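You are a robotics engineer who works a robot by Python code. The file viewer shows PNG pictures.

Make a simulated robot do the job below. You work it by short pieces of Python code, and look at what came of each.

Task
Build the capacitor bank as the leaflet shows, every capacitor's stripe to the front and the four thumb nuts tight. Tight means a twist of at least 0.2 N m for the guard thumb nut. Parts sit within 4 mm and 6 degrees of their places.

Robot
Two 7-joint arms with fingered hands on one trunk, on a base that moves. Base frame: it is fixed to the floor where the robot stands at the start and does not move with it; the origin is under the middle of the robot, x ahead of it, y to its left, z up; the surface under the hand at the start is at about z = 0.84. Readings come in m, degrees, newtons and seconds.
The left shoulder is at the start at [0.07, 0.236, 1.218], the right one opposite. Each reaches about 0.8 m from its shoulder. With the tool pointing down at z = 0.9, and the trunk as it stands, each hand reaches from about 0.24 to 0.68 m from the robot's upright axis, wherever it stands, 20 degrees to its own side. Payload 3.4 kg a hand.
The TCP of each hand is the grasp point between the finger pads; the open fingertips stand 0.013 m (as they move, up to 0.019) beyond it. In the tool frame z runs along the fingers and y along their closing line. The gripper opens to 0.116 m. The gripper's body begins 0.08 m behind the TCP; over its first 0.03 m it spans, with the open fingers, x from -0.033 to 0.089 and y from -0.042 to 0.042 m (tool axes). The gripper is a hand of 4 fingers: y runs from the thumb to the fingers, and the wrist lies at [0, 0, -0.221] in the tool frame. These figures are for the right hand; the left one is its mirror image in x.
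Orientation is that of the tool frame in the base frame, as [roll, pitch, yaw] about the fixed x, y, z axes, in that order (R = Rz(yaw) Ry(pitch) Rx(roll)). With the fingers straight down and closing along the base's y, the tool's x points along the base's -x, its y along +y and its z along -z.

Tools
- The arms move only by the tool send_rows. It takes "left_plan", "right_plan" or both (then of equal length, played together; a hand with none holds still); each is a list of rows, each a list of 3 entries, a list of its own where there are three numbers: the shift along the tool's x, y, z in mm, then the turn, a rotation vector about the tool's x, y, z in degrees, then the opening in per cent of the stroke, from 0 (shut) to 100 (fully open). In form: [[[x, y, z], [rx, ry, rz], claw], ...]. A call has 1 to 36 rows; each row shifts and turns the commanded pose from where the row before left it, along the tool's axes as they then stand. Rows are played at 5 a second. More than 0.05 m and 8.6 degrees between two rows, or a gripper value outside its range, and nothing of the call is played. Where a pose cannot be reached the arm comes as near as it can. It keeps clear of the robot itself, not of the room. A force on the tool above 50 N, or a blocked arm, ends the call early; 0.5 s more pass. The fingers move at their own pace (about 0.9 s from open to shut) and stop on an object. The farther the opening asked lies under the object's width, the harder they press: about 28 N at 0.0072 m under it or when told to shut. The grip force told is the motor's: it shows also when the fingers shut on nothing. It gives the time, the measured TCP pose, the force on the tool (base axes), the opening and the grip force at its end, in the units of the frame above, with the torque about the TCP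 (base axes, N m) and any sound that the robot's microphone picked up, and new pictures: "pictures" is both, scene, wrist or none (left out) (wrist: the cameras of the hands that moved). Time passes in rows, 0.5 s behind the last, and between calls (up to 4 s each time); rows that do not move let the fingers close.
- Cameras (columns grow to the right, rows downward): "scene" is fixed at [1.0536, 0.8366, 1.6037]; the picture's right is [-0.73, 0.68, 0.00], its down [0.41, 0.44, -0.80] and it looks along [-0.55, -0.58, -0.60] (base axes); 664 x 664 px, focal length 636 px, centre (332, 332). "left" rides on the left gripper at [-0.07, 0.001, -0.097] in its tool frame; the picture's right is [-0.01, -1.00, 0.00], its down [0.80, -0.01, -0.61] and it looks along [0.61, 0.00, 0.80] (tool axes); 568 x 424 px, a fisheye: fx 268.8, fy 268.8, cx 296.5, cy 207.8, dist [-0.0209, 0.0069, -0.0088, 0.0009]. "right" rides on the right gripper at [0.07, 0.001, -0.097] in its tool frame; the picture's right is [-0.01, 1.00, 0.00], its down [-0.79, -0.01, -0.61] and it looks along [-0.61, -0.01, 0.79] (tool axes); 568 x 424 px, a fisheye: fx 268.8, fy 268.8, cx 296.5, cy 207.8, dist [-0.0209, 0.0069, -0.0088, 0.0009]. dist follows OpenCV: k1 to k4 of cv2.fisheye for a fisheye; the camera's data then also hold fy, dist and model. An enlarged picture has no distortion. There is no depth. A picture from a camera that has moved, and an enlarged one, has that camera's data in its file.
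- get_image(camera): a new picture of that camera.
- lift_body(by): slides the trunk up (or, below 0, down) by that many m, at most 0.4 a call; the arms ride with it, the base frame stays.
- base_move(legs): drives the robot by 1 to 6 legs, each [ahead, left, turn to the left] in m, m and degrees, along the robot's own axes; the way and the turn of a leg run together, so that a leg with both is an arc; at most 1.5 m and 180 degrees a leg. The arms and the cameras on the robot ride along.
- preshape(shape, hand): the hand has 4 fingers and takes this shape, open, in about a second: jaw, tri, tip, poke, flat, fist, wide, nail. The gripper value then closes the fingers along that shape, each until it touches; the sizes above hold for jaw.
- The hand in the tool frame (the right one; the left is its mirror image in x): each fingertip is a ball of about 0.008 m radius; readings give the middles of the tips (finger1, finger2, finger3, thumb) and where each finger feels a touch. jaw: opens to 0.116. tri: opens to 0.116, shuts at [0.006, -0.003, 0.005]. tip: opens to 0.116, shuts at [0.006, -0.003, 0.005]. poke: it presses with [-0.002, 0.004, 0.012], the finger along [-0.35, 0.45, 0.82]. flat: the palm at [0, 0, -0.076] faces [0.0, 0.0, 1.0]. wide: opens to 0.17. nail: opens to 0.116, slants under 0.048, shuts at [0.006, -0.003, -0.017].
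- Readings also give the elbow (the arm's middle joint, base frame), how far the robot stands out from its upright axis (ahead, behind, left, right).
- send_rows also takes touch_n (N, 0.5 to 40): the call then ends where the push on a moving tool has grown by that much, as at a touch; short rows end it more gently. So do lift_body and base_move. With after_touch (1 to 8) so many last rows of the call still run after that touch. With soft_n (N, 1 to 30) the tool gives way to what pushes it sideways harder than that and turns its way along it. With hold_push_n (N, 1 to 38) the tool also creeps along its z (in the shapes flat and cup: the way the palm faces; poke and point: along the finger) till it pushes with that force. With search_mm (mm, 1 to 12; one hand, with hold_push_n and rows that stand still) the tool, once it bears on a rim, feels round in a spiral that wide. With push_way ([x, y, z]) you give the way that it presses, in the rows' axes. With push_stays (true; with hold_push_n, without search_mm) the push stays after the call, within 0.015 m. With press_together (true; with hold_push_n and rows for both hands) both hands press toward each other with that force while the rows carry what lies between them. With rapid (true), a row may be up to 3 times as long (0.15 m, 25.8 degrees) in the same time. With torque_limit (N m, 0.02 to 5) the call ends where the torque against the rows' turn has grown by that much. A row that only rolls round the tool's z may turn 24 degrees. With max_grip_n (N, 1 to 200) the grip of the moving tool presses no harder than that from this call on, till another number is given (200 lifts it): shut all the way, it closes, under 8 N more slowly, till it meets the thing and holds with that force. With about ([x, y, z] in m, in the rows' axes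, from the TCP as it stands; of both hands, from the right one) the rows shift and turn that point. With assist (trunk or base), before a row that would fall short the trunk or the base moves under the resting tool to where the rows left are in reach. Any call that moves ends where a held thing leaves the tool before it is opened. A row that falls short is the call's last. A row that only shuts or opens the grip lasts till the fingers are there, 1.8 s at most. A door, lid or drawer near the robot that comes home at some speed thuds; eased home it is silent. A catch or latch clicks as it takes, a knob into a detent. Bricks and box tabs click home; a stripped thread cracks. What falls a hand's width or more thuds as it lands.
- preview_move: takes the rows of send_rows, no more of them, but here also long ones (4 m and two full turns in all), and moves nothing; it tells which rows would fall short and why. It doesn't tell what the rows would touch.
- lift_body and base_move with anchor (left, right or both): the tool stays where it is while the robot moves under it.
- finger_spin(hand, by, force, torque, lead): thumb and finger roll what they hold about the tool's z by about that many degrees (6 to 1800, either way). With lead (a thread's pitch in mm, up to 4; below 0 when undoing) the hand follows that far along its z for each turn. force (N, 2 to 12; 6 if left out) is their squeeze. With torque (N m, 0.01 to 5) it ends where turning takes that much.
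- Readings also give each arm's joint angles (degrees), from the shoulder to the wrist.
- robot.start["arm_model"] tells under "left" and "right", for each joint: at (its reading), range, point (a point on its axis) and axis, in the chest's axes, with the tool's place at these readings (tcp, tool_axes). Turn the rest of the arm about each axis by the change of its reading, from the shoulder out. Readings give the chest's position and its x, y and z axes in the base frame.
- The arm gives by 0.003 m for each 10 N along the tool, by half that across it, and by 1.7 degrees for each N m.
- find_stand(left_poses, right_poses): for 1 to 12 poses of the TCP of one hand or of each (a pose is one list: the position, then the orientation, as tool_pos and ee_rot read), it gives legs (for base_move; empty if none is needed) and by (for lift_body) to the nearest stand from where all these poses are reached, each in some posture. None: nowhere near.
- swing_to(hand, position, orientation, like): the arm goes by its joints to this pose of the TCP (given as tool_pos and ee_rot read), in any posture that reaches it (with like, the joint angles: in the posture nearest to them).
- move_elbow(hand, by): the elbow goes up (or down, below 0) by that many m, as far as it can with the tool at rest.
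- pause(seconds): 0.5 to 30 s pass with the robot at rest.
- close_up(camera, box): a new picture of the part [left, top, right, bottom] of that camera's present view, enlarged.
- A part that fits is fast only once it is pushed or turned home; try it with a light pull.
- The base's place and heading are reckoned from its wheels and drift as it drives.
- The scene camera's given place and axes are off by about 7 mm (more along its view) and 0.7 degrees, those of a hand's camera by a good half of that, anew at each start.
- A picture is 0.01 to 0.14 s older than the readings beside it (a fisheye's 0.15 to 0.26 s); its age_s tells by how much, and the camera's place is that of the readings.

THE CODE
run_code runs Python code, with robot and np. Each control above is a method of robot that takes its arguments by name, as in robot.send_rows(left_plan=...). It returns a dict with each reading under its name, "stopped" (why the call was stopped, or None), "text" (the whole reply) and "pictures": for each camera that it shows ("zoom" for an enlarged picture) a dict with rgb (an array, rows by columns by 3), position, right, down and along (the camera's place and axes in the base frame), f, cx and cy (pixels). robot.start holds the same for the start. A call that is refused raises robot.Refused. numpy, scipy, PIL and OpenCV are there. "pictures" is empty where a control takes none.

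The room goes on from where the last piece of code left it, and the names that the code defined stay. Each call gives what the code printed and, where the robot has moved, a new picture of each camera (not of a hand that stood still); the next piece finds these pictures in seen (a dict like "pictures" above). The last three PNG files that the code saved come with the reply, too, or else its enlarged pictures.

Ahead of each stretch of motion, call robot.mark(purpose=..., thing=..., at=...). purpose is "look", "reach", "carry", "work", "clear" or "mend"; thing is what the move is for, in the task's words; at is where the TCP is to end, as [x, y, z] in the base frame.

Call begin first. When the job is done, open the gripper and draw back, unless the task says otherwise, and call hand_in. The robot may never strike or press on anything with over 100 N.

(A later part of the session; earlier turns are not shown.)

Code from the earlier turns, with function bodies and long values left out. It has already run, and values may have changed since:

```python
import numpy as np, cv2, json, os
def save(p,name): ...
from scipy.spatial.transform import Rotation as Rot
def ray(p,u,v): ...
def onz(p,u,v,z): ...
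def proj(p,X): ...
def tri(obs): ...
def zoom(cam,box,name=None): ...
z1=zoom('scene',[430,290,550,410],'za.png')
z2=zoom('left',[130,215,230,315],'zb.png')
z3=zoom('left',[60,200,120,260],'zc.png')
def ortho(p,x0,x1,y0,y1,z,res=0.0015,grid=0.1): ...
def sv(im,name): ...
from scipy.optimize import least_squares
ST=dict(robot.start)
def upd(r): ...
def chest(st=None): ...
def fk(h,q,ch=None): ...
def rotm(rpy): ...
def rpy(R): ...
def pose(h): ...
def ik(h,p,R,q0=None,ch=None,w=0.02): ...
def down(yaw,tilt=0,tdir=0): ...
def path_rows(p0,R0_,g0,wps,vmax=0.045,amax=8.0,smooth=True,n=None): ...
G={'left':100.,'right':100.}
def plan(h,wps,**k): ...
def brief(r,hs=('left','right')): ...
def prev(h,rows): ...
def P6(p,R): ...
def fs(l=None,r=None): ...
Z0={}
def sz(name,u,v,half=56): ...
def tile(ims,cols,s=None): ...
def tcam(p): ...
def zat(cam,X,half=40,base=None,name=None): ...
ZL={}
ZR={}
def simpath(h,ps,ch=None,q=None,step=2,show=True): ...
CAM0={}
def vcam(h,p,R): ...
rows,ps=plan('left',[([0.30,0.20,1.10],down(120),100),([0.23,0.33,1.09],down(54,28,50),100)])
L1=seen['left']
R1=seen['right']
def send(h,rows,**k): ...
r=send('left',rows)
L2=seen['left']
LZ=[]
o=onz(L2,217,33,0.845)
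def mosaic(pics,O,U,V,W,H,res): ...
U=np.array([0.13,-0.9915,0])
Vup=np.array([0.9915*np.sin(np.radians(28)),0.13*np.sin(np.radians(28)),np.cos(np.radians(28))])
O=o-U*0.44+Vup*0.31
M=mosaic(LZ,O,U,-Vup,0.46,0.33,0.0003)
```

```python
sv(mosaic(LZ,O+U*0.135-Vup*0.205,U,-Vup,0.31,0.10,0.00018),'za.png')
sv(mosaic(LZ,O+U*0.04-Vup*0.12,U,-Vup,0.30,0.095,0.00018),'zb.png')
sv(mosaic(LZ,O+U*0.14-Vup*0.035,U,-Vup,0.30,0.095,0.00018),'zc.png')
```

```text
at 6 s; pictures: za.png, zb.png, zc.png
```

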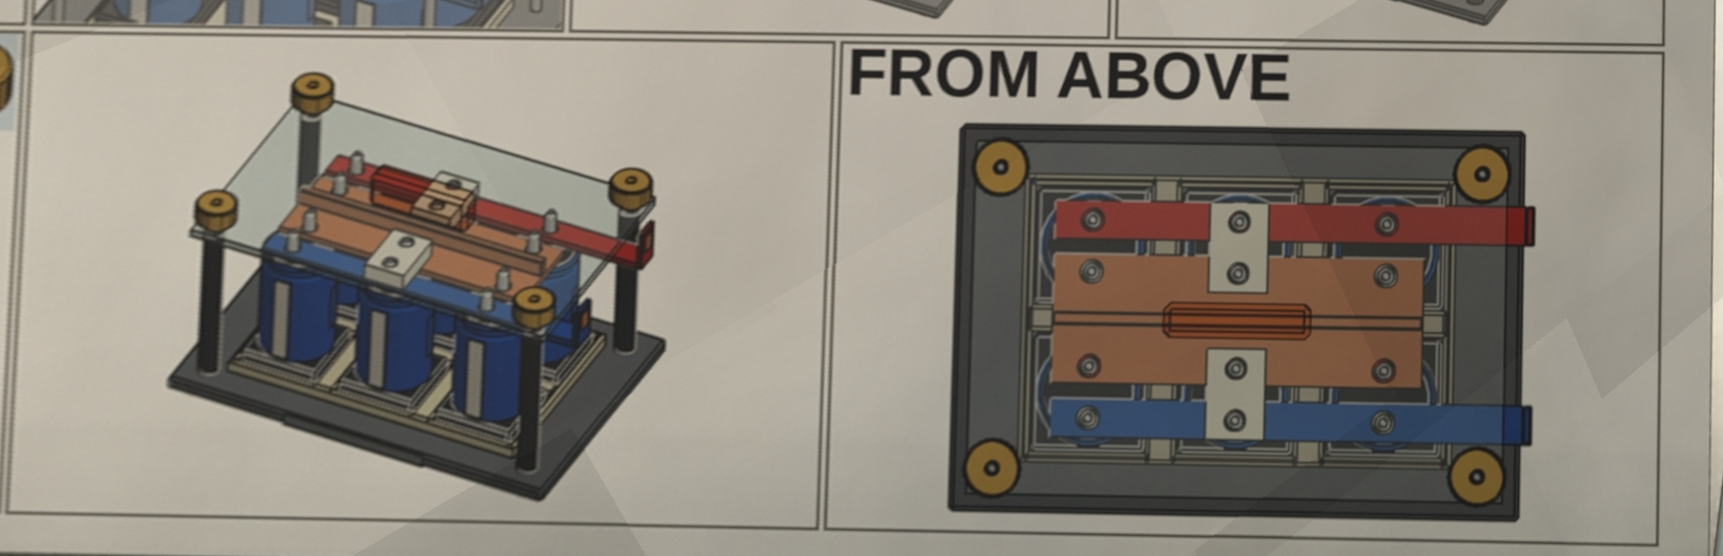

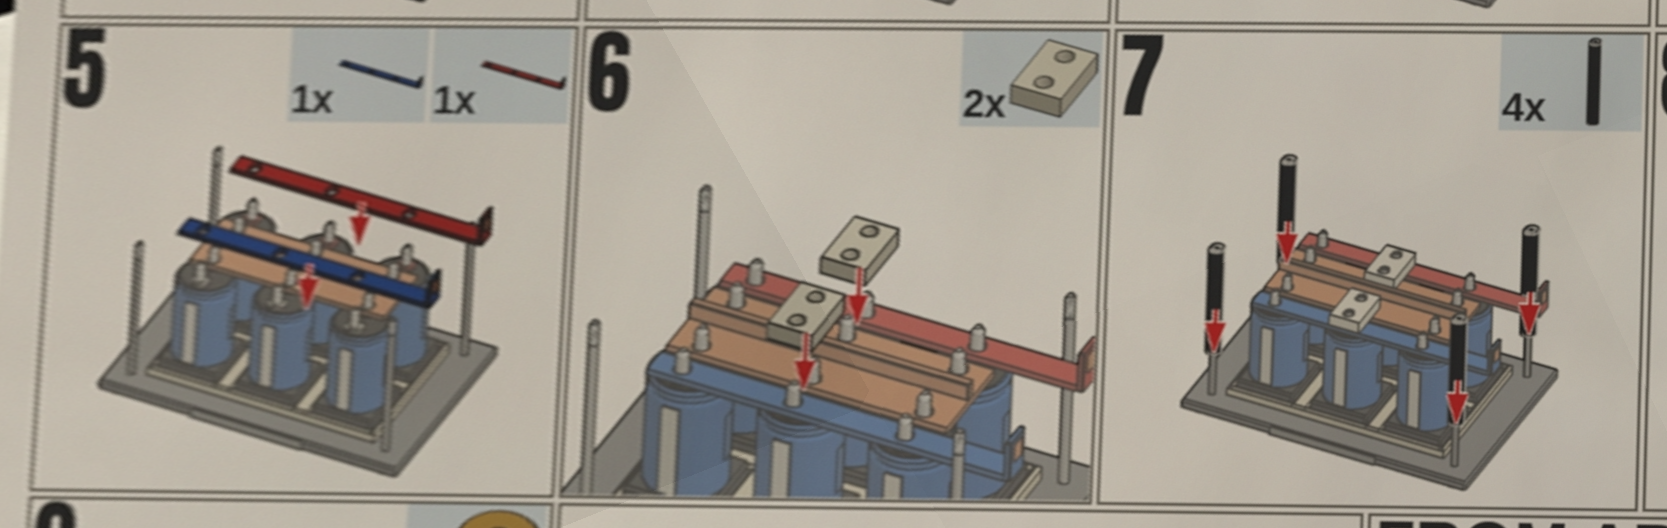

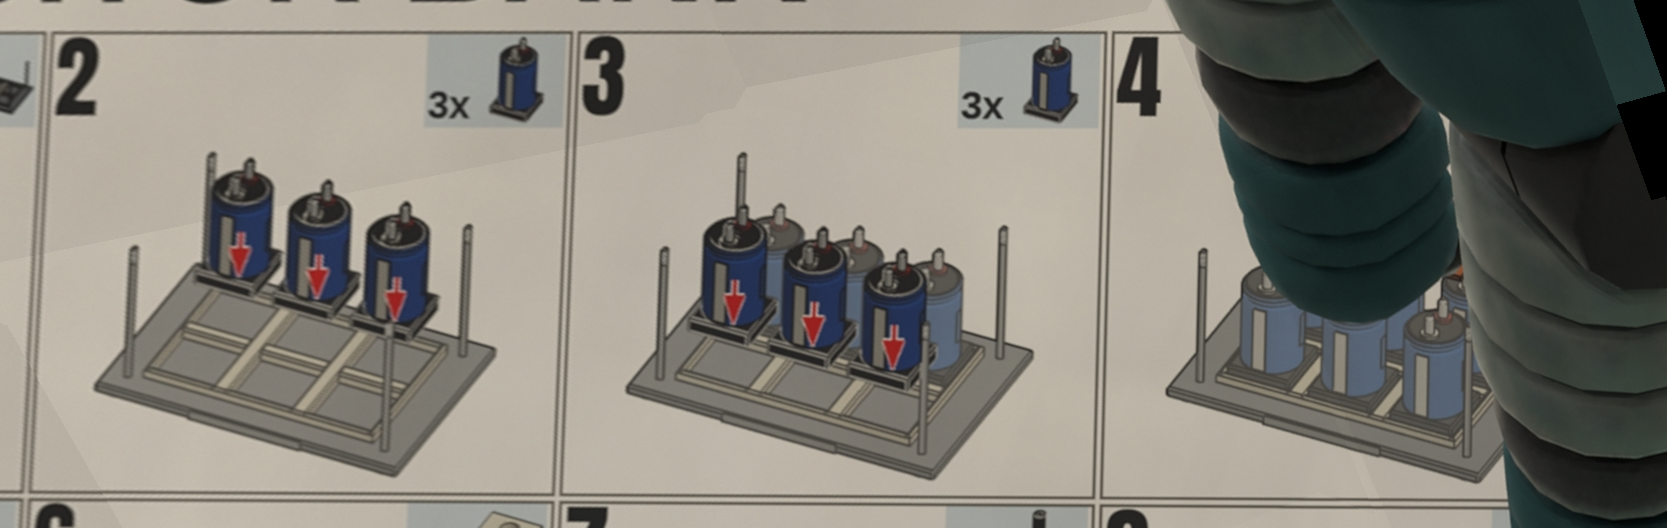

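```python
Z0['trayA']=zoom('scene',[250,205,362,317]);Z0['guardB']=zoom('scene',[180,215,292,327])
ZL['c6']=zoom('left',[320,35,400,125]);ZL['nutD']=zoom('left',[355,105,425,175]);ZL['bars2v']=zoom('left',[60,10,160,110]);ZL['nutA']=zoom('left',[85,110,155,180])
sv(tile([Z0['trayA'],Z0['guardB']],2),'za.png')
sv(tile([ZL['c6'],ZL['nutD'],ZL['bars2v'],ZL['nutA']],2),'zb.png')
sv(tile([ZL['bar'],ZL['c4'],ZR['g1'],ZR['sl1']],2),'zc.png')
```

```text
at 6 s; pictures: za.png, zb.png, zc.png
```

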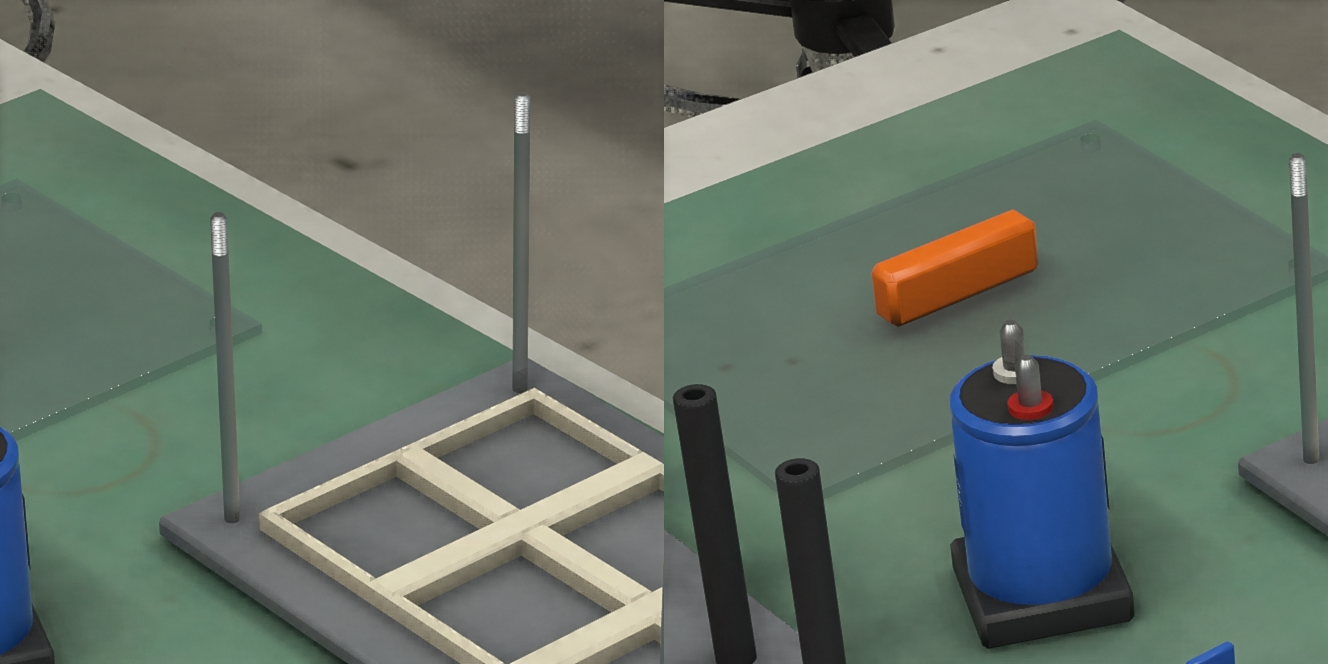

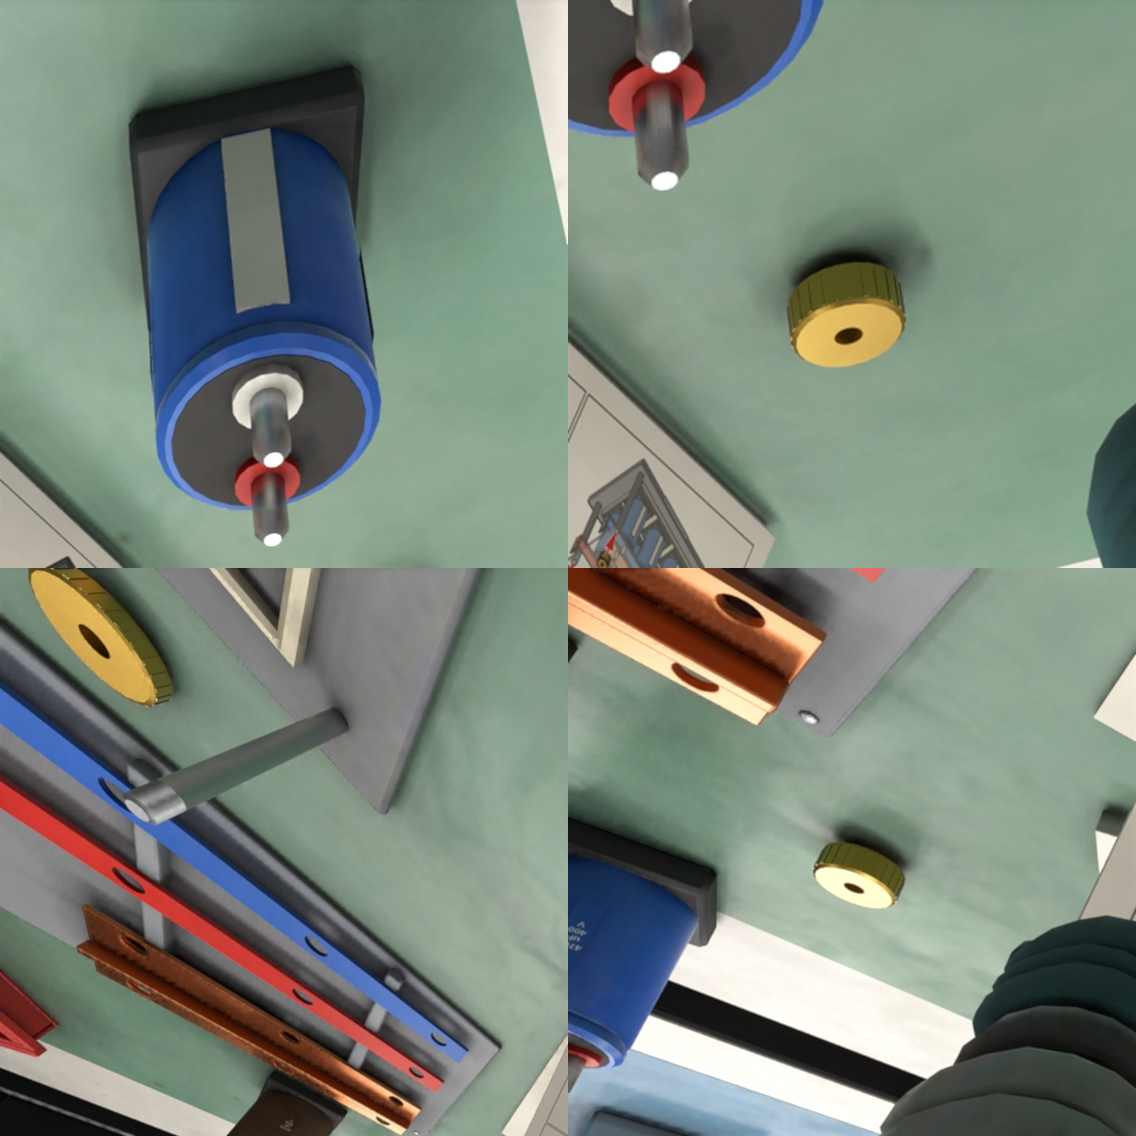

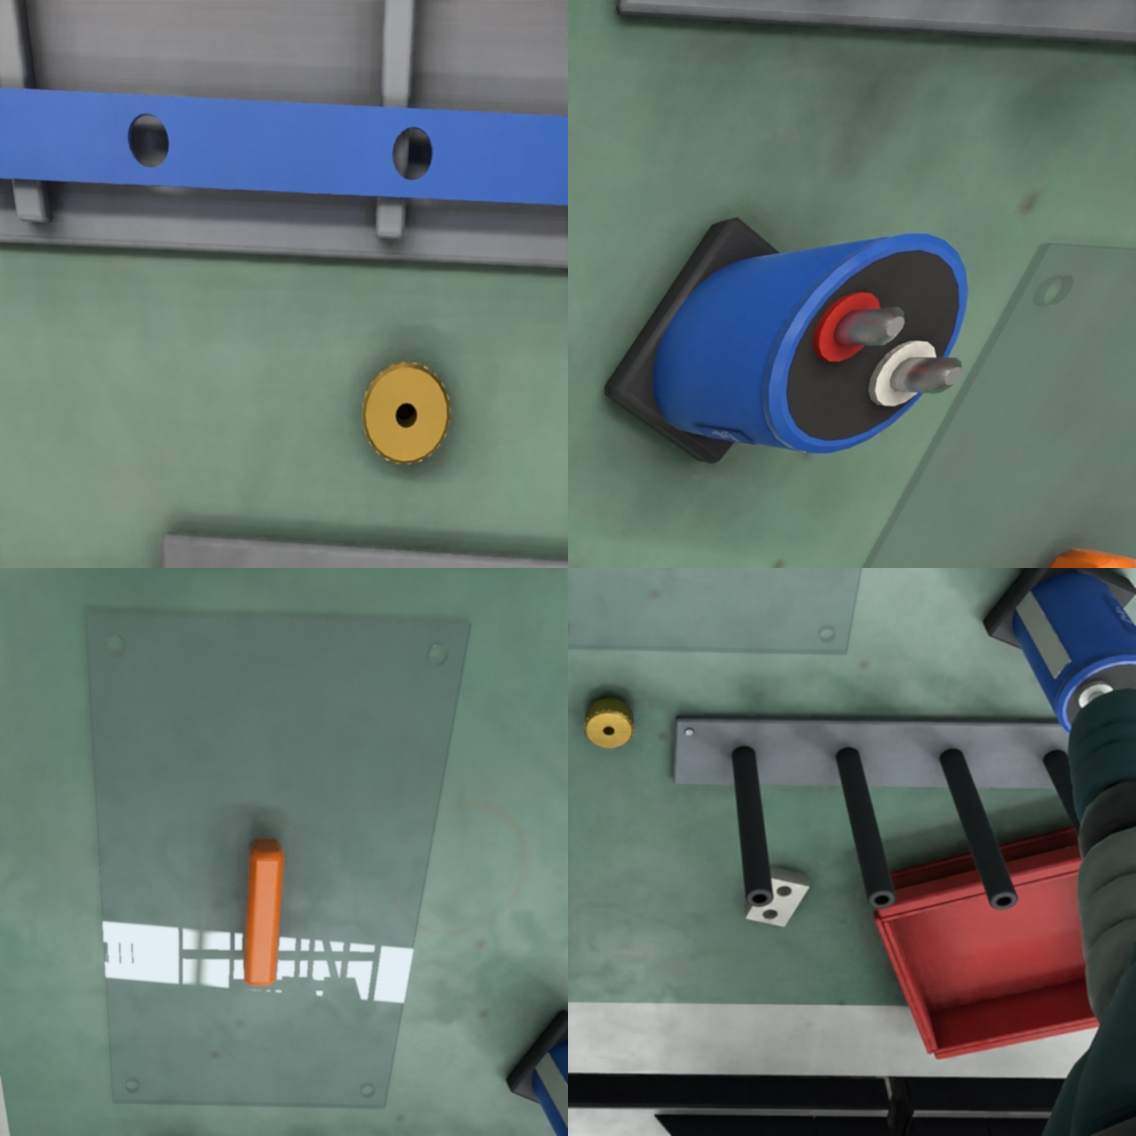

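```python
OBS=[]  # (pic,cam,view,stand,name,u,v)
def add(p,cam,view,stand,**pts):
    for n,(u,v) in pts.items(): OBS.append((p,cam,view,stand,n,float(u),float(v)))
def aL0(p,**k): add(p,'left','L0',0,**k)
def aR0(p,**k): add(p,'right','R0',0,**k)
def aL1(p,**k): add(p,'left','L1',1,**k)
def aR1(p,**k): add(p,'right','R1',1,**k)
def aL2(p,**k): add(p,'left','L2',1,**k)
def aS(p,**k): add(p,'scene','S',0,**k)
aL0(ZL['bars1'],CuF1=(170,158),CuF2=(412,170),CuN1=(206,340),CuN2=(424,349),Red1=(240,520),Red2=(435,527),rv1=(86,118))
aL0(ZL['bars2'],CuF3=(234,134),CuN3=(222,333),Red3=(208,531))
aL0(ZL['bars3'],Red1=(121,94),Red2=(409,105),Blue1=(162,300),Blue2=(423,309))
aL0(ZL['bars4'],Red3=(203,88),Blue3=(191,303),nutB=(187,504))
aL0(ZL['tray1'],PBL=(86,432)); aL0(ZL['tips'],PBL=(50,187),PFL=(59,365),PFR=(492,377))
aL0(z2,c5r=(349,357),c5w=(362,393)); aL0(z3,nutD=(219,292))
aR0(ZR['c4'],c4w=(295,398),c4r=(371,438),rv2=(520,293))
aR0(ZR['guard'],GFR=(150,500),GFL=(391,507))
aR0(ZR['sl'],GFL=(234,28),rs1=(38,193),S1=(141,377),S2=(318,380),S3=(494,382),b2n=(167,451),b2f=(148,488))
aR0(ZR['tray'],PFR=(363,77),PBR=(174,465),nutB=(207,536))
aR0(ZR['nut'],nutC=(307,319),GFR=(201,66),rs1=(484,336))
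aL1(ZL['t1a'],PBL=(86,348));aL1(ZL['t1b'],PBR=(476,313));aL1(ZL['t1c'],PFL=(138,510))
aL1(ZL['bar'],Blue2=(148,140),Blue3=(412,153),nutB=(406,415));aL1(ZL['c4'],c4r=(328,325),c4w=(385,374),GFL=(485,290))
aR1(ZR['t1'],PFR=(228,286),PBL=(421,530),nutB=(186,521))
aR1(ZR['g1'],GNR=(114,76),GNL=(437,86),GFR=(132,517),GFL=(367,521))
aR1(ZR['sl1'],GFL=(259,65),nutC=(40,163),rs1=(121,164),S1=(191,330),S2=(314,331),S3=(435,333),b2n=(216,323),b2f=(202,346))
aL2(ZL['c6'],c6w=(273,459),c6r=(272,539));aL2(ZL['nutD'],c6w=(97,61),c6r=(97,180),nutD=(280,335))
aL2(ZL['bars2v'],nutB=(94,72),PBL=(136,240),Blue2=(316,377),Blue1=(439,471),Red3=(129,311),Red2=(302,427),Red1=(416,503))
aL2(ZL['nutA'],nutA=(286,320),rv1=(241,149))
aS(Z0['c2'],nutA=(47,101));aS(Z0['c4'],c4w=(318,170),c4r=(334,206));aS(Z0['blk1'],rv1=(12,161))
aS(Z0['sleeves'],S1=(162,85),S2=(254,152),S3=(350,223))
aS(Z0['bars'],nutB=(500,51),Blue3=(361,125),Blue2=(507,229),Red3=(233,195),Red2=(378,304),Red1=(534,421),CuN3=(91,269),CuN2=(234,385),CuN1=(389,509),CuF2=(113,456),CuF1=(267,585))
aS(Z0['tray1'],PBL=(533,257),nutB=(263,555),Blue3=(124,629));aS(Z0['tray2'],PBL=(237,199),PFL=(547,45));aS(Z0['trayA'],PBR=(218,215),PFR=(523,98),GNR=(11,200))
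aS(Z0['blk2'],b2f=(297,330),b2n=(369,312));aS(z1,c5r=(173,95),c5w=(219,68),c6w=(483,269),c6r=(530,313))
CAL={'left':np.zeros(6),'right':np.zeros(6),'scene':np.zeros(6)}; STAND={0:np.zeros(3)}; VIEW={}; PT={}
STAND_AT={0:np.array([0,0.]),1:np.array([-0.15,0.])}
def cpose(p,c,s=None,sat=None,vw=None):
    A=np.array([p['right'],p['down'],p['along']]).T
    u_,_,vt=np.linalg.svd(A);A=u_@vt
    o=np.array(p['position'])+A@c[:3]; A=A@Rot.from_rotvec(c[3:]).as_matrix()
    if vw is not None: o=o+vw[:3]; A=Rot.from_rotvec(vw[3:]).as_matrix()@A
    if s is not None:
        Rz=Rot.from_rotvec([0,0,s[2]]).as_matrix(); a=np.r_[sat,0]
        o=Rz@(o-a)+a+np.r_[s[:2],0]; A=Rz@A
    return o,A
def cal(p,cam,stand=None,view=None):
    "picture with corrected pose; stand None -> robot's own (reported) frame"
    o,A=cpose(p,CAL[cam],STAND[stand] if (stand is not None and cam!='scene') else None,STAND_AT.get(stand),VIEW.get(view))
    d=dict(p);d.update(position=o,right=A[:,0],down=A[:,1],along=A[:,2]);return d
def ba(sv_t=0.0004,sv_r=0.08,px=2.0,show=True,extra=None):
    from collections import defaultdict
    by=defaultdict(set)
    for o in OBS: by[o[4]].add(o[2])
    names=[n for n in by if len(by[n])>=2]; obs=[o for o in OBS if o[4] in names]
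    views=sorted({o[2] for o in obs if o[1]!='scene'}); stands=sorted({o[3] for o in obs}-{0})
    for s in stands: STAND.setdefault(s,np.zeros(3))
    for n in names:
        if n not in PT: PT[n]=tri([(cal(o[0],o[1],o[3]),o[5],o[6]) for o in obs if o[4]==n])[0]
    x0=np.r_[CAL['left'],CAL['right'],CAL['scene'],np.ravel([STAND[s] for s in stands]),np.ravel([VIEW.get(v,np.zeros(6)) for v in views]),np.ravel([PT[n] for n in names])]
    ci={'left':0,'right':6,'scene':12}; so=18; vo=so+3*len(stands); po=vo+6*len(views)
    first={}
    for o in obs: first.setdefault(o[2],o)
    vi=np.array([list(first).index(o[2]) for o in obs]); ni=np.array([names.index(o[4]) for o in obs])
    # unit rays in camera axes
    rc=[];wt=[]
    for o in obs:
        p=o[0];A=np.array([p['right'],p['down'],p['along']]).T;d=np.linalg.solve(A,ray(p,o[5],o[6])[1]);d/=np.linalg.norm(d);rc.append(d);wt.append(p['f']/d[2]**1.5/px)
    rc=np.array(rc);wt=np.minimum(np.array(wt),1/0.0005)
    def f(x):
        Os=[];As=[]
        for v,o in first.items():
            sc=o[1]=='scene'
            s=x[so+3*stands.index(o[3]):][:3] if (o[3] in stands and not sc) else None
            vw=None if sc else x[vo+6*views.index(v):][:6]
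            a,A=cpose(o[0],x[ci[o[1]]:][:6],s,STAND_AT.get(o[3]),vw);Os.append(a);As.append(A)
        Os=np.array(Os)[vi];As=np.array(As)[vi];X=x[po:].reshape(-1,3)[ni]
        d=np.einsum('nji,nj->ni',As,X-Os);d/=np.linalg.norm(d,axis=1)[:,None]
        r=((d-rc)*wt[:,None]).ravel()
        pr=[x[0:3]/0.0025,x[3:6]/np.radians(0.3),x[6:9]/0.0025,x[9:12]/np.radians(0.3),x[12:15]/0.007,x[15:18]/np.radians(0.5)]
        for i,s in enumerate(stands): pr+=[x[so+3*i:][:2]/0.004,x[so+3*i+2:][:1]/np.radians(0.4)]
        V=x[vo:po].reshape(-1,6);pr+=[(V[:,:3]/sv_t).ravel(),(V[:,3:]/np.radians(sv_r)).ravel()]
        if extra: pr.append(np.atleast_1d(extra(dict(zip(names,x[po:].reshape(-1,3))))))
        return np.concatenate([r]+pr)
    s=least_squares(f,x0,x_scale=0.001,loss='soft_l1',f_scale=2.0,max_nfev=40)
    x=s.x
    for k in ci: CAL[k]=x[ci[k]:][:6].copy()
    for i,k in enumerate(stands): STAND[k]=x[so+3*i:][:3].copy()
    for i,k in enumerate(views): VIEW[k]=x[vo+6*i:][:6].copy()
    for i,k in enumerate(names): PT[k]=x[po+3*i:][:3].copy()
    e=np.linalg.norm(s.fun[:3*len(obs)].reshape(-1,3),axis=1)*px
    if show:
        C=np.linalg.pinv(s.jac.T@s.jac);sd=np.sqrt(np.diag(C))
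        print('rms px',np.sqrt((e**2).mean()),'bad',[(o[2],o[4],round(a,1)) for o,a in zip(obs,e) if a>4])
        for k in ci: print(k,(CAL[k][:3]*1000).round(1),np.degrees(CAL[k][3:]).round(2),'sd',(sd[ci[k]:][:3]*1000).round(1),np.degrees(sd[ci[k]+3:][:3]).round(2))
        for k in stands: print('stand',k,(STAND[k][:2]*1000).round(1),np.degrees(STAND[k][2]).round(2))
        for k in views[-8:]: print('view',k,(VIEW[k][:3]*1000).round(1),np.degrees(VIEW[k][3:]).round(2))
ba()
for n in sorted(PT): print(n,PT[n])
```

```text
rms px 1.0201143430966673 bad []
left [-1.8  0.7  3.3] [-0.48  0.55 -0.34] sd [0.9 1.8 1.4] [0.12 0.17 0.14]
right [ 0.2 -4.3 -2. ] [-0.1   0.26 -0.11] sd [2.2 2.1 2.1] [0.18 0.21 0.21]
scene [ 2.7 -8.5 -0.8] [ 0.2   0.57 -0.12] sd [3.7 4.5 4.2] [0.19 0.2  0.14]
stand 1 [-5.5  1.2] -0.06
view L0 [ 0.  -0.2  0.1] [0.   0.02 0.04]
view L1 [-0.2  0.1  0.5] [0.02 0.04 0.02]
view L2 [ 0.3  0.1 -0.8] [-0.    0.05 -0.01]
view R0 [ 0.   0.2 -0.4] [0.04 0.06 0.01]
view R1 [-0.1 -0.2  0.4] [-0.03 -0.07  0.01]
Blue1 [0.4474 0.2481 0.862 ]
Blue2 [0.4459 0.1778 0.8616]
Blue3 [0.4448 0.108  0.8613]
CuF1 [0.5976 0.2445 0.8616]
CuF2 [0.5965 0.1745 0.8611]
CuN1 [0.5536 0.2453 0.8619]
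CuN2 [0.5525 0.1754 0.8618]
CuN3 [0.5511 0.1054 0.8617]
GFL [ 0.4489 -0.1871  0.8438]
GFR [ 0.4452 -0.3268  0.8428]
GNR [ 0.2163 -0.3196  0.8438]
PBL [0.3266 0.1682 0.9787]
PBR [ 0.3174 -0.0598  0.9785]
PFL [0.1868 0.1745 0.979 ]
PFR [ 0.1767 -0.0541  0.9775]
Red1 [0.4993 0.2469 0.862 ]
Red2 [0.4981 0.1769 0.8616]
Red3 [0.4969 0.1071 0.8614]
S1 [ 0.5312 -0.2277  0.9515]
S2 [ 0.5324 -0.1676  0.952 ]
S3 [ 0.5337 -0.108   0.9523]
b2f [ 0.6673 -0.2026  0.8511]
b2n [ 0.6447 -0.1954  0.851 ]
c4r [ 0.4353 -0.061   0.9458]
c4w [ 0.4255 -0.0828  0.9455]
c5r [0.208  0.3044 0.9473]
c5w [0.184  0.3054 0.9476]
c6r [0.2237 0.452  0.949 ]
c6w [0.215  0.4297 0.9489]
nutA [0.6853 0.312  0.8597]
nutB [0.384  0.1067 0.8589]
nutC [ 0.5038 -0.3035  0.8571]
nutD [0.2349 0.6218 0.86  ]
rs1 [ 0.5143 -0.2585  0.846 ]
rv1 [0.6068 0.272  0.8486]
at 6 s; pictures: none, as the robot has not moved
```

```python
def extra(P):
    r=[]
    def eq(ns,s=0.0003):
        ns=[n for n in ns if n in P]
        if len(ns)>1:
            z=np.array([P[n][2] for n in ns]); r.extend((z-z.mean())/s)
    eq(['nutA','nutB','nutC','nutD']);eq(['PBL','PBR','PFL','PFR']);eq(['c4r','c4w','c5r','c5w','c6r','c6w','c1r','c1w','c2r','c2w','c3r','c3w']);eq(['S1','S2','S3','S4'])
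    eq(['Blue1','Blue2','Blue3','Red1','Red2','Red3','CuF1','CuF2','CuN1','CuN2','CuN3']);eq(['GFL','GFR','GNR','GNL'])
    for a,b in (('Blue1','Blue3'),('Red1','Red3'),('CuN1','CuN3')): r.append((np.linalg.norm(P[a]-P[b])-0.14)/0.0005)
    return np.array(r)
ba(extra=extra)
for n in sorted(PT): print(n,PT[n])
def trayframe(P=None):
    P=P or PT
    c=np.mean([P[k] for k in('PBL','PBR','PFL','PFR')],0)
    ey=(P['PBL']-P['PBR']+P['PFL']-P['PFR'])[:2]; ex=(P['PBL']-P['PFL']+P['PBR']-P['PFR'])[:2]
    a=(np.arctan2(-ey[0],ey[1])*0.229**2+np.arctan2(ex[1],ex[0])*0.14**2)/(0.229**2+0.14**2)
    return c,np.degrees(a),np.linalg.norm(ex)/2,np.linalg.norm(ey)/2
TC,TA,_a,_b=trayframe();print(TC,TA,_a,_b)
def dirv(a): return np.array([np.cos(np.radians(a)),np.sin(np.radians(a)),0])
def rect(pics,c,ang,z,W,H,res=0.0002,grid=0.01,lab=True):
    "top view round c, up = heading ang; labels in mm (up=+x', left=+y')"
    ex,ey=dirv(ang),dirv(ang+90);O=np.array([c[0],c[1],z])+ex*H/2+ey*W/2
    im=mosaic(pics,O,-ey,-ex,W,H,res).copy();ov=im.copy()
    if grid:
        for g in np.arange(-np.floor(H/2/grid),np.floor(H/2/grid)+1)*grid:
            r=int(round((H/2-g)/res));cv2.line(ov,(0,r),(im.shape[1],r),(255,255,0),1)
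            cv2.putText(im,f'{g*1000:.0f}',(2,r-2),0,0.4,(255,255,0),1);cv2.putText(ov,f'{g*1000:.0f}',(2,r-2),0,0.4,(255,255,0),1)
        for g in np.arange(-np.floor(W/2/grid),np.floor(W/2/grid)+1)*grid:
            r=int(round((W/2-g)/res));cv2.line(ov,(r,0),(r,im.shape[0]),(255,255,0),1)
            cv2.putText(im,f'{g*1000:.0f}',(r+2,12),0,0.4,(255,255,0),1);cv2.putText(ov,f'{g*1000:.0f}',(r+2,12),0,0.4,(255,255,0),1)
        im=cv2.addWeighted(ov,0.25,im,0.75,0)
    return im
# heights of tray features by triangulation
l1=lambda k:cal(ZL[k],'left',1,'L1'); l0=lambda k:cal(ZL[k],'left',0,'L0'); sc=lambda k:cal(Z0[k],'scene')
print('frame top corner',tri([(l1('t1a'),221,151),(l0('tray1'),181,122),(sc('tray1'),505,538)]))
print('post base',tri([(l1('t1a'),173,124),(l0('tray1'),140,97),(sc('tray1'),521,576)]))
sv(rect([l1('t1a'),l1('t1b'),l1('t1c')],TC,TA,0.856,0.29,0.20),'za.png')
```

```text
rms px 1.0891245186685512 bad []
left [-2.5  0.3  3.1] [-0.46  0.71 -0.37] sd [0.8 1.7 1.4] [0.1  0.15 0.14]
right [ 1.1 -2.8 -2.5] [-0.17  0.21 -0.3 ] sd [1.8 1.9 2. ] [0.16 0.18 0.19]
scene [ 6.4 -4.8 -1. ] [ 0.37  0.37 -0.05] sd [3.3 2.9 2.7] [0.11 0.17 0.12]
stand 1 [-5.5  0.6] -0.04
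view L0 [ 0.  -0.2  0.1] [-0.01  0.03  0.03]
view L1 [-0.2  0.1  0.7] [-0.    0.04  0.01]
view L2 [ 0.3  0.1 -1.2] [-0.04  0.02  0.  ]
view R0 [ 0.   0.2 -0.3] [0.04 0.05 0.01]
view R1 [-0.1 -0.2  0.4] [-0.04 -0.06  0.01]
Blue1 [0.4475 0.2478 0.8613]
Blue2 [0.4462 0.1775 0.8612]
Blue3 [0.4452 0.1078 0.8613]
CuF1 [0.5979 0.2446 0.8612]
CuF2 [0.5969 0.1746 0.8612]
CuN1 [0.5538 0.2453 0.8613]
CuN2 [0.5528 0.1753 0.8613]
CuN3 [0.5515 0.1053 0.8613]
GFL [ 0.4501 -0.187   0.8453]
GFR [ 0.4465 -0.3266  0.8453]
GNR [ 0.2178 -0.3202  0.8453]
PBL [0.3268 0.168  0.9784]
PBR [ 0.318  -0.0602  0.9786]
PFL [0.1866 0.1739 0.9785]
PFR [ 0.1777 -0.0544  0.9784]
Red1 [0.4994 0.2469 0.8613]
Red2 [0.4984 0.1768 0.8612]
Red3 [0.4973 0.1069 0.8612]
S1 [ 0.5323 -0.2271  0.9532]
S2 [ 0.5335 -0.1671  0.9533]
S3 [ 0.5347 -0.1074  0.9533]
b2f [ 0.6686 -0.202   0.8528]
b2n [ 0.6459 -0.1948  0.8527]
c4r [ 0.4361 -0.0607  0.9469]
c4w [ 0.4264 -0.0824  0.9468]
c5r [0.2082 0.3041 0.9469]
c5w [0.1839 0.305  0.9469]
c6r [0.2236 0.452  0.9471]
c6w [0.2149 0.4296 0.9471]
nutA [0.6854 0.3124 0.8588]
nutB [0.3844 0.1063 0.8588]
nutC [ 0.5053 -0.3032  0.8588]
nutD [0.2341 0.6213 0.8587]
rs1 [ 0.5157 -0.2582  0.8477]
rv1 [0.607  0.2721 0.8479]
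[0.2522 0.0568 0.9785] -2.276372403867077 0.14034001359519482 0.22840309786968443
frame top corner (array([0.3217, 0.1558, 0.8602]), [0.0005, 0.0, 0.0005])
post base (array([0.3257, 0.1678, 0.8535]), [0.0005, 0.0003, 0.0002])
at 6 s; pictures: za.png
```

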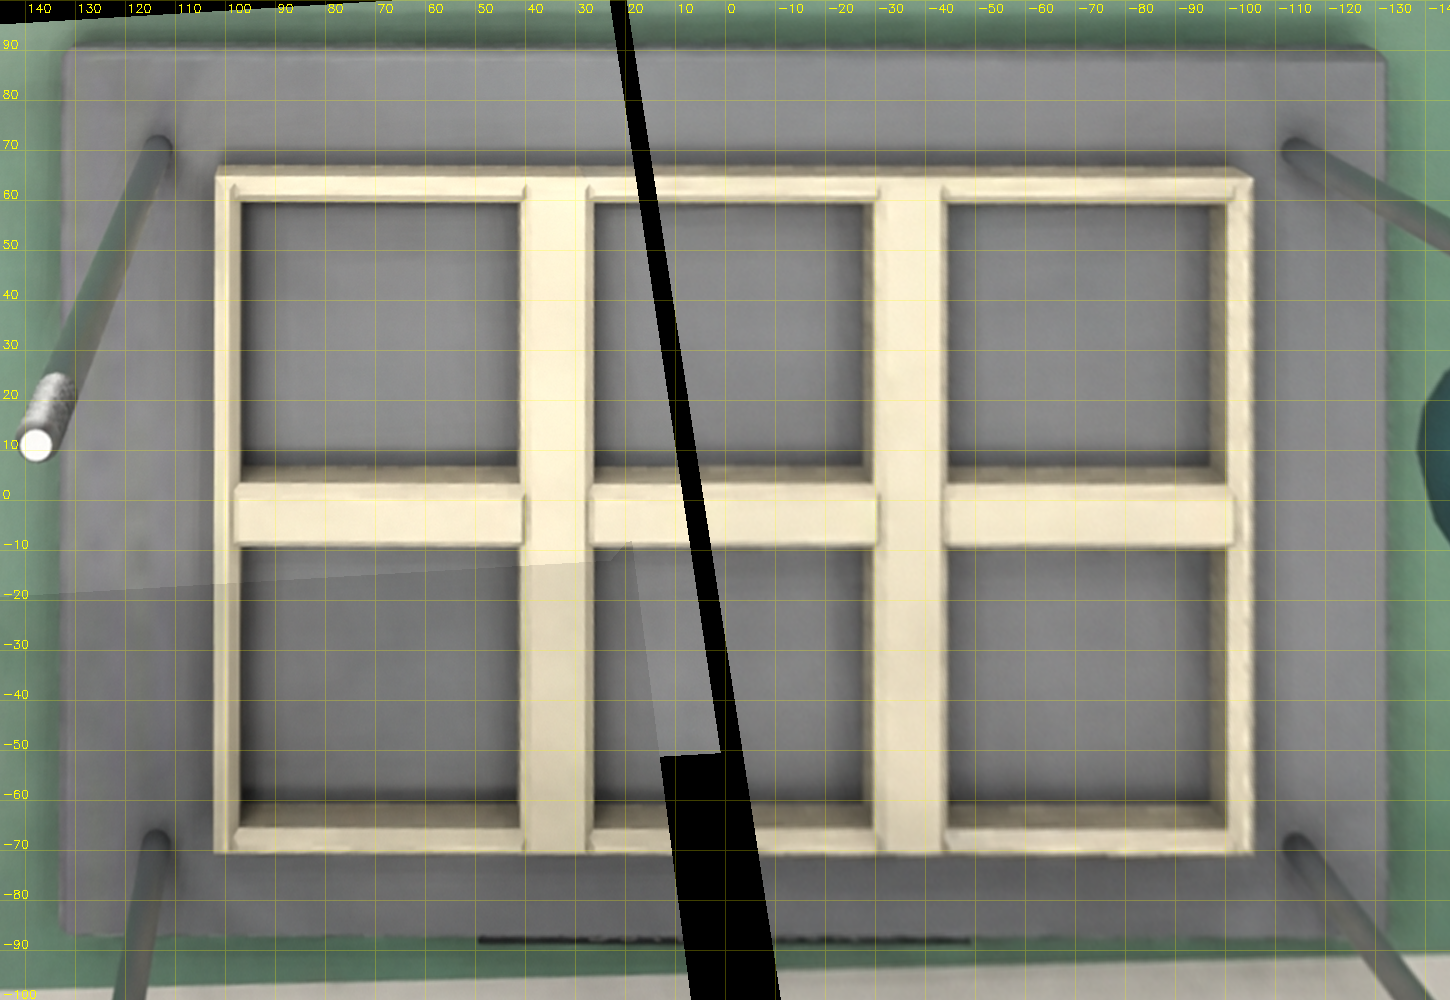

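```python
r0=lambda k:cal(ZR[k],'right',0,'R0'); l2=lambda k:cal(ZL[k],'left',1,'L2'); r1=lambda k:cal(ZR[k],'right',1,'R1')
def capframe(n):
    c=(PT[n+'r']+PT[n+'w'])/2; d=PT[n+'r']-PT[n+'w']; return c,np.degrees(np.arctan2(d[1],d[0]))
for n,(kw,kr) in dict(c1=((257,132),(330,176)),c2=((346,122),(308,204)),c3=((319,123),(402,191))).items():
    PT[n+'w']=onz(sc(n),*kw,0.947);PT[n+'r']=onz(sc(n),*kr,0.947)
for n in ('c1','c2','c3','c4','c5','c6'): print(n,capframe(n),np.linalg.norm(PT[n+'r']-PT[n+'w']))
def drawp(p,lines,col=(255,255,0),im=None):
    im=np.ascontiguousarray(p['rgb']).copy() if im is None else im
    for L in lines:
        uv=proj(p,np.array(L))-0.5
        cv2.polylines(im,[np.round(uv*16).astype(np.int32)],False,col,1,cv2.LINE_AA,4)
    return im
def circ(c,r,z,n=40): return [[c[0]+r*np.cos(t),c[1]+r*np.sin(t),z] for t in np.linspace(0,2*np.pi,n+1)]
def sq(c,a,hx,hy,z): return [np.r_[(np.r_[c[:2],0]+dirv(a)*i*hx+dirv(a+90)*j*hy)[:2],z] for i,j in((1,1),(1,-1),(-1,-1),(-1,1),(1,1))]
CAPD=dict(hb=0.027,zb=0.011,r=0.025,zt=0.084,tip=0.105)
def capl(c,a,z0):
    D=CAPD;L=[sq(c,a,D['hb'],D['hb'],z0+0.001),sq(c,a,D['hb'],D['hb'],z0+D['zb']),circ(c,D['r'],z0+D['zt'])]
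    for s in(1,-1):
        t=np.r_[c[:2],0]+dirv(a)*0.012*s;L+=[circ(t,0.002,z0+D['tip'],12),circ(t,0.0075,z0+D['zt']+0.005,20)]
    return L
ims=[drawp(p,capl(*capframe(n),0.842)) for p,n in((sc('c2'),'c2'),(sc('c3'),'c3'),(l2('c6'),'c6'),(l1('c4'),'c4'))]
sv(tile(ims,2,664),'za.png')
```

```text
c1 (array([0.7842, 0.2585, 0.947 ]), np.float64(101.88125237581737)) 0.023801868925072578
c2 (array([0.694 , 0.4299, 0.947 ]), np.float64(27.637947436675123)) 0.023861840223302677
c3 (array([0.5854, 0.5522, 0.947 ]), np.float64(87.18935933997005)) 0.023923592749746515
c4 (array([ 0.4312, -0.0716,  0.9469]), np.float64(65.79428466978331)) 0.02379985014082479
c5 (array([0.1961, 0.3045, 0.9469]), np.float64(-2.0546883259841695)) 0.02425916315142152
c6 (array([0.2192, 0.4408, 0.9471]), np.float64(68.72944681470486)) 0.02397004598613085
at 6 s; pictures: za.png
```

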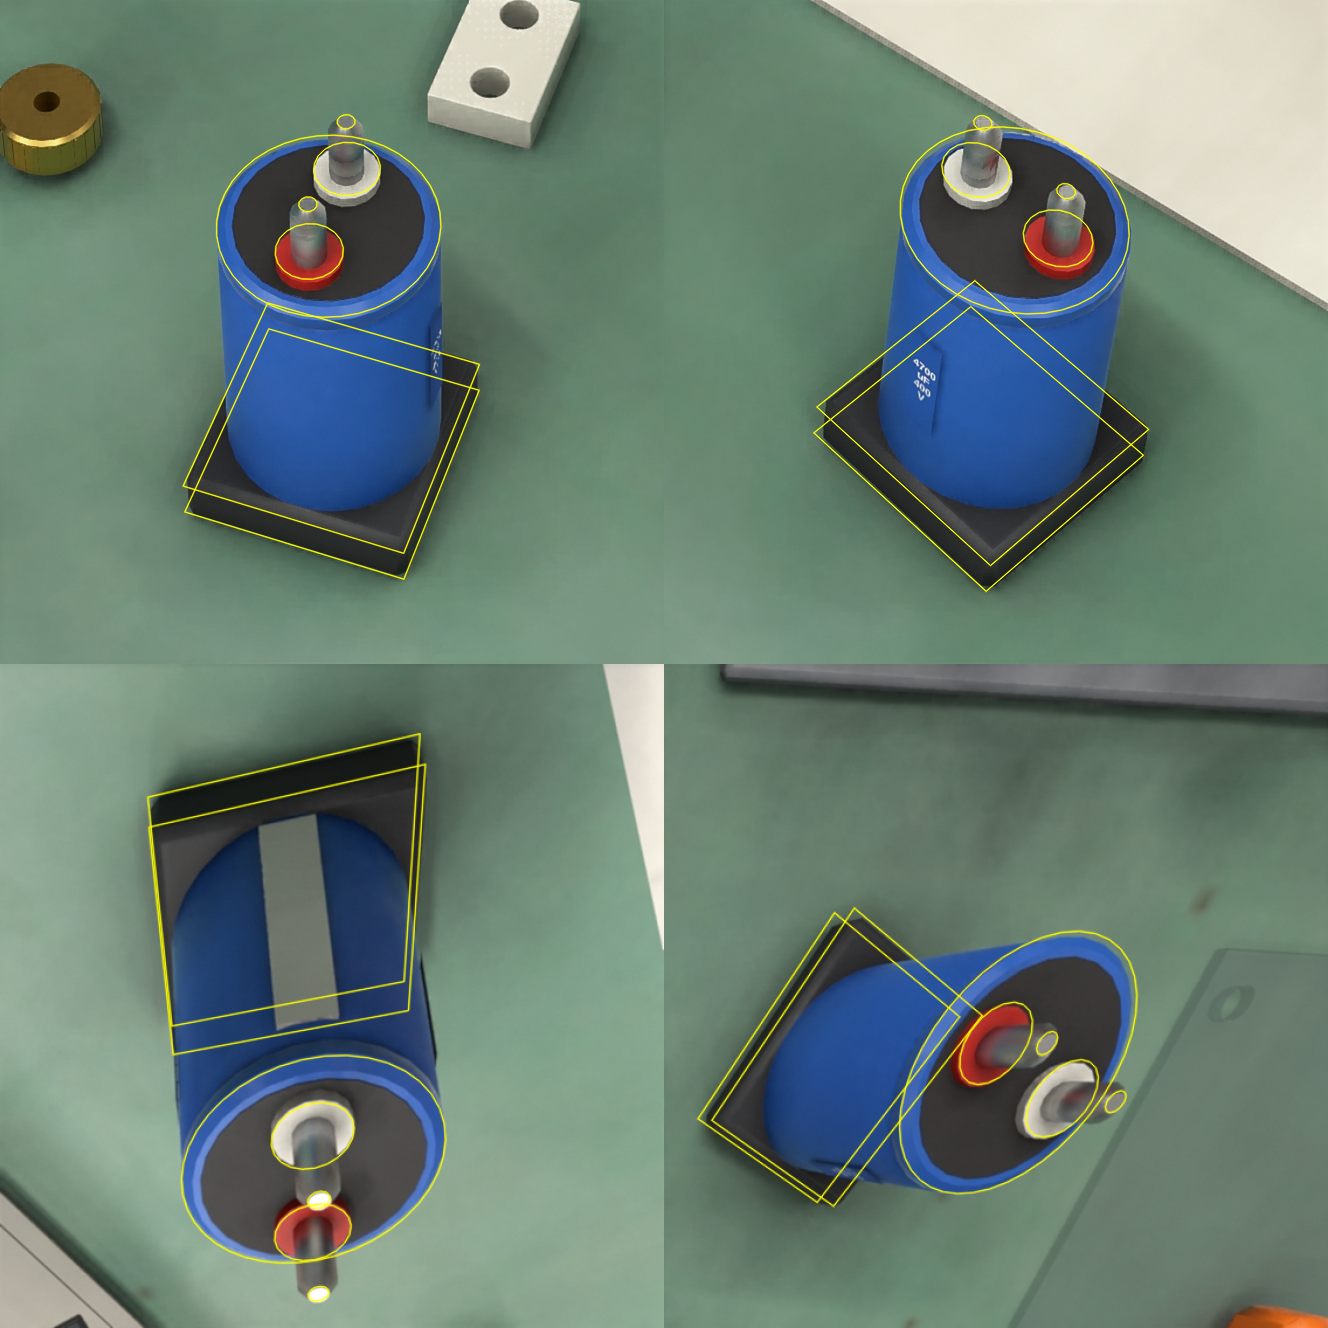

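```python
print(ST['chest position'],ST['chest axes'],ST['robot x, y, heading'])
print('L1',L1['position'],ZL['t1a']['position'],'R1',R1['position'],ZR['t1']['position'],'now',seen['right']['position'],ST['right_tool_pos'])
print('L2',L2['position'],ZL['c6']['position'])
g=robot.get_image(camera='left');print(g.keys(),g['text'])
p,R=pose('left');print(R.T@(L2['position']-p),Rot.from_matrix((R@CAM0['left'][1]).T@np.array([L2['right'],L2['down'],L2['along']]).T).as_rotvec(degrees=True))
# chest bottom, from the scene picture
S1p=cal(seen['scene'],'scene')
for z in (1.0,1.03,1.06,1.09): print(z,onz(S1p,383,143,z),onz(S1p,447,172,z))
zoom('scene',[370,110,560,300],'za.png');
```

```text
[-0.1481, 0.0003, 1.2159] [[1.0, 0.001, -0.0016], [-0.001, 1.0, -0.0002], [0.0016, 0.0002, 1.0]] [-0.1499, 0.0009, 0.3]
L1 [0.437  0.1191 1.1936] [0.437  0.1191 1.1936] R1 [ 0.1684 -0.2795  1.264 ] [ 0.1684 -0.2795  1.264 ] now [ 0.1644 -0.2779  1.2661] [0.234, -0.2788, 1.1685]
L2 [0.1604 0.2442 1.1459] [0.1604 0.2442 1.1459]
dict_keys(['stopped', 'text', 'taken', 'pictures']) taken
[-0.0701  0.0009 -0.0986] [0.0324 0.1863 0.2002]
1.0 [-0.1961 -0.2701  1.    ] [-0.1661 -0.0314  1.    ]
1.03 [-0.1347 -0.2153  1.03  ] [-0.1062  0.0115  1.03  ]
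1.06 [-0.0734 -0.1606  1.06  ] [-0.0463  0.0545  1.06  ]
1.09 [-0.012  -0.1059  1.09  ] [0.0135 0.0975 1.09  ]
at 6 s; pictures: za.png
```

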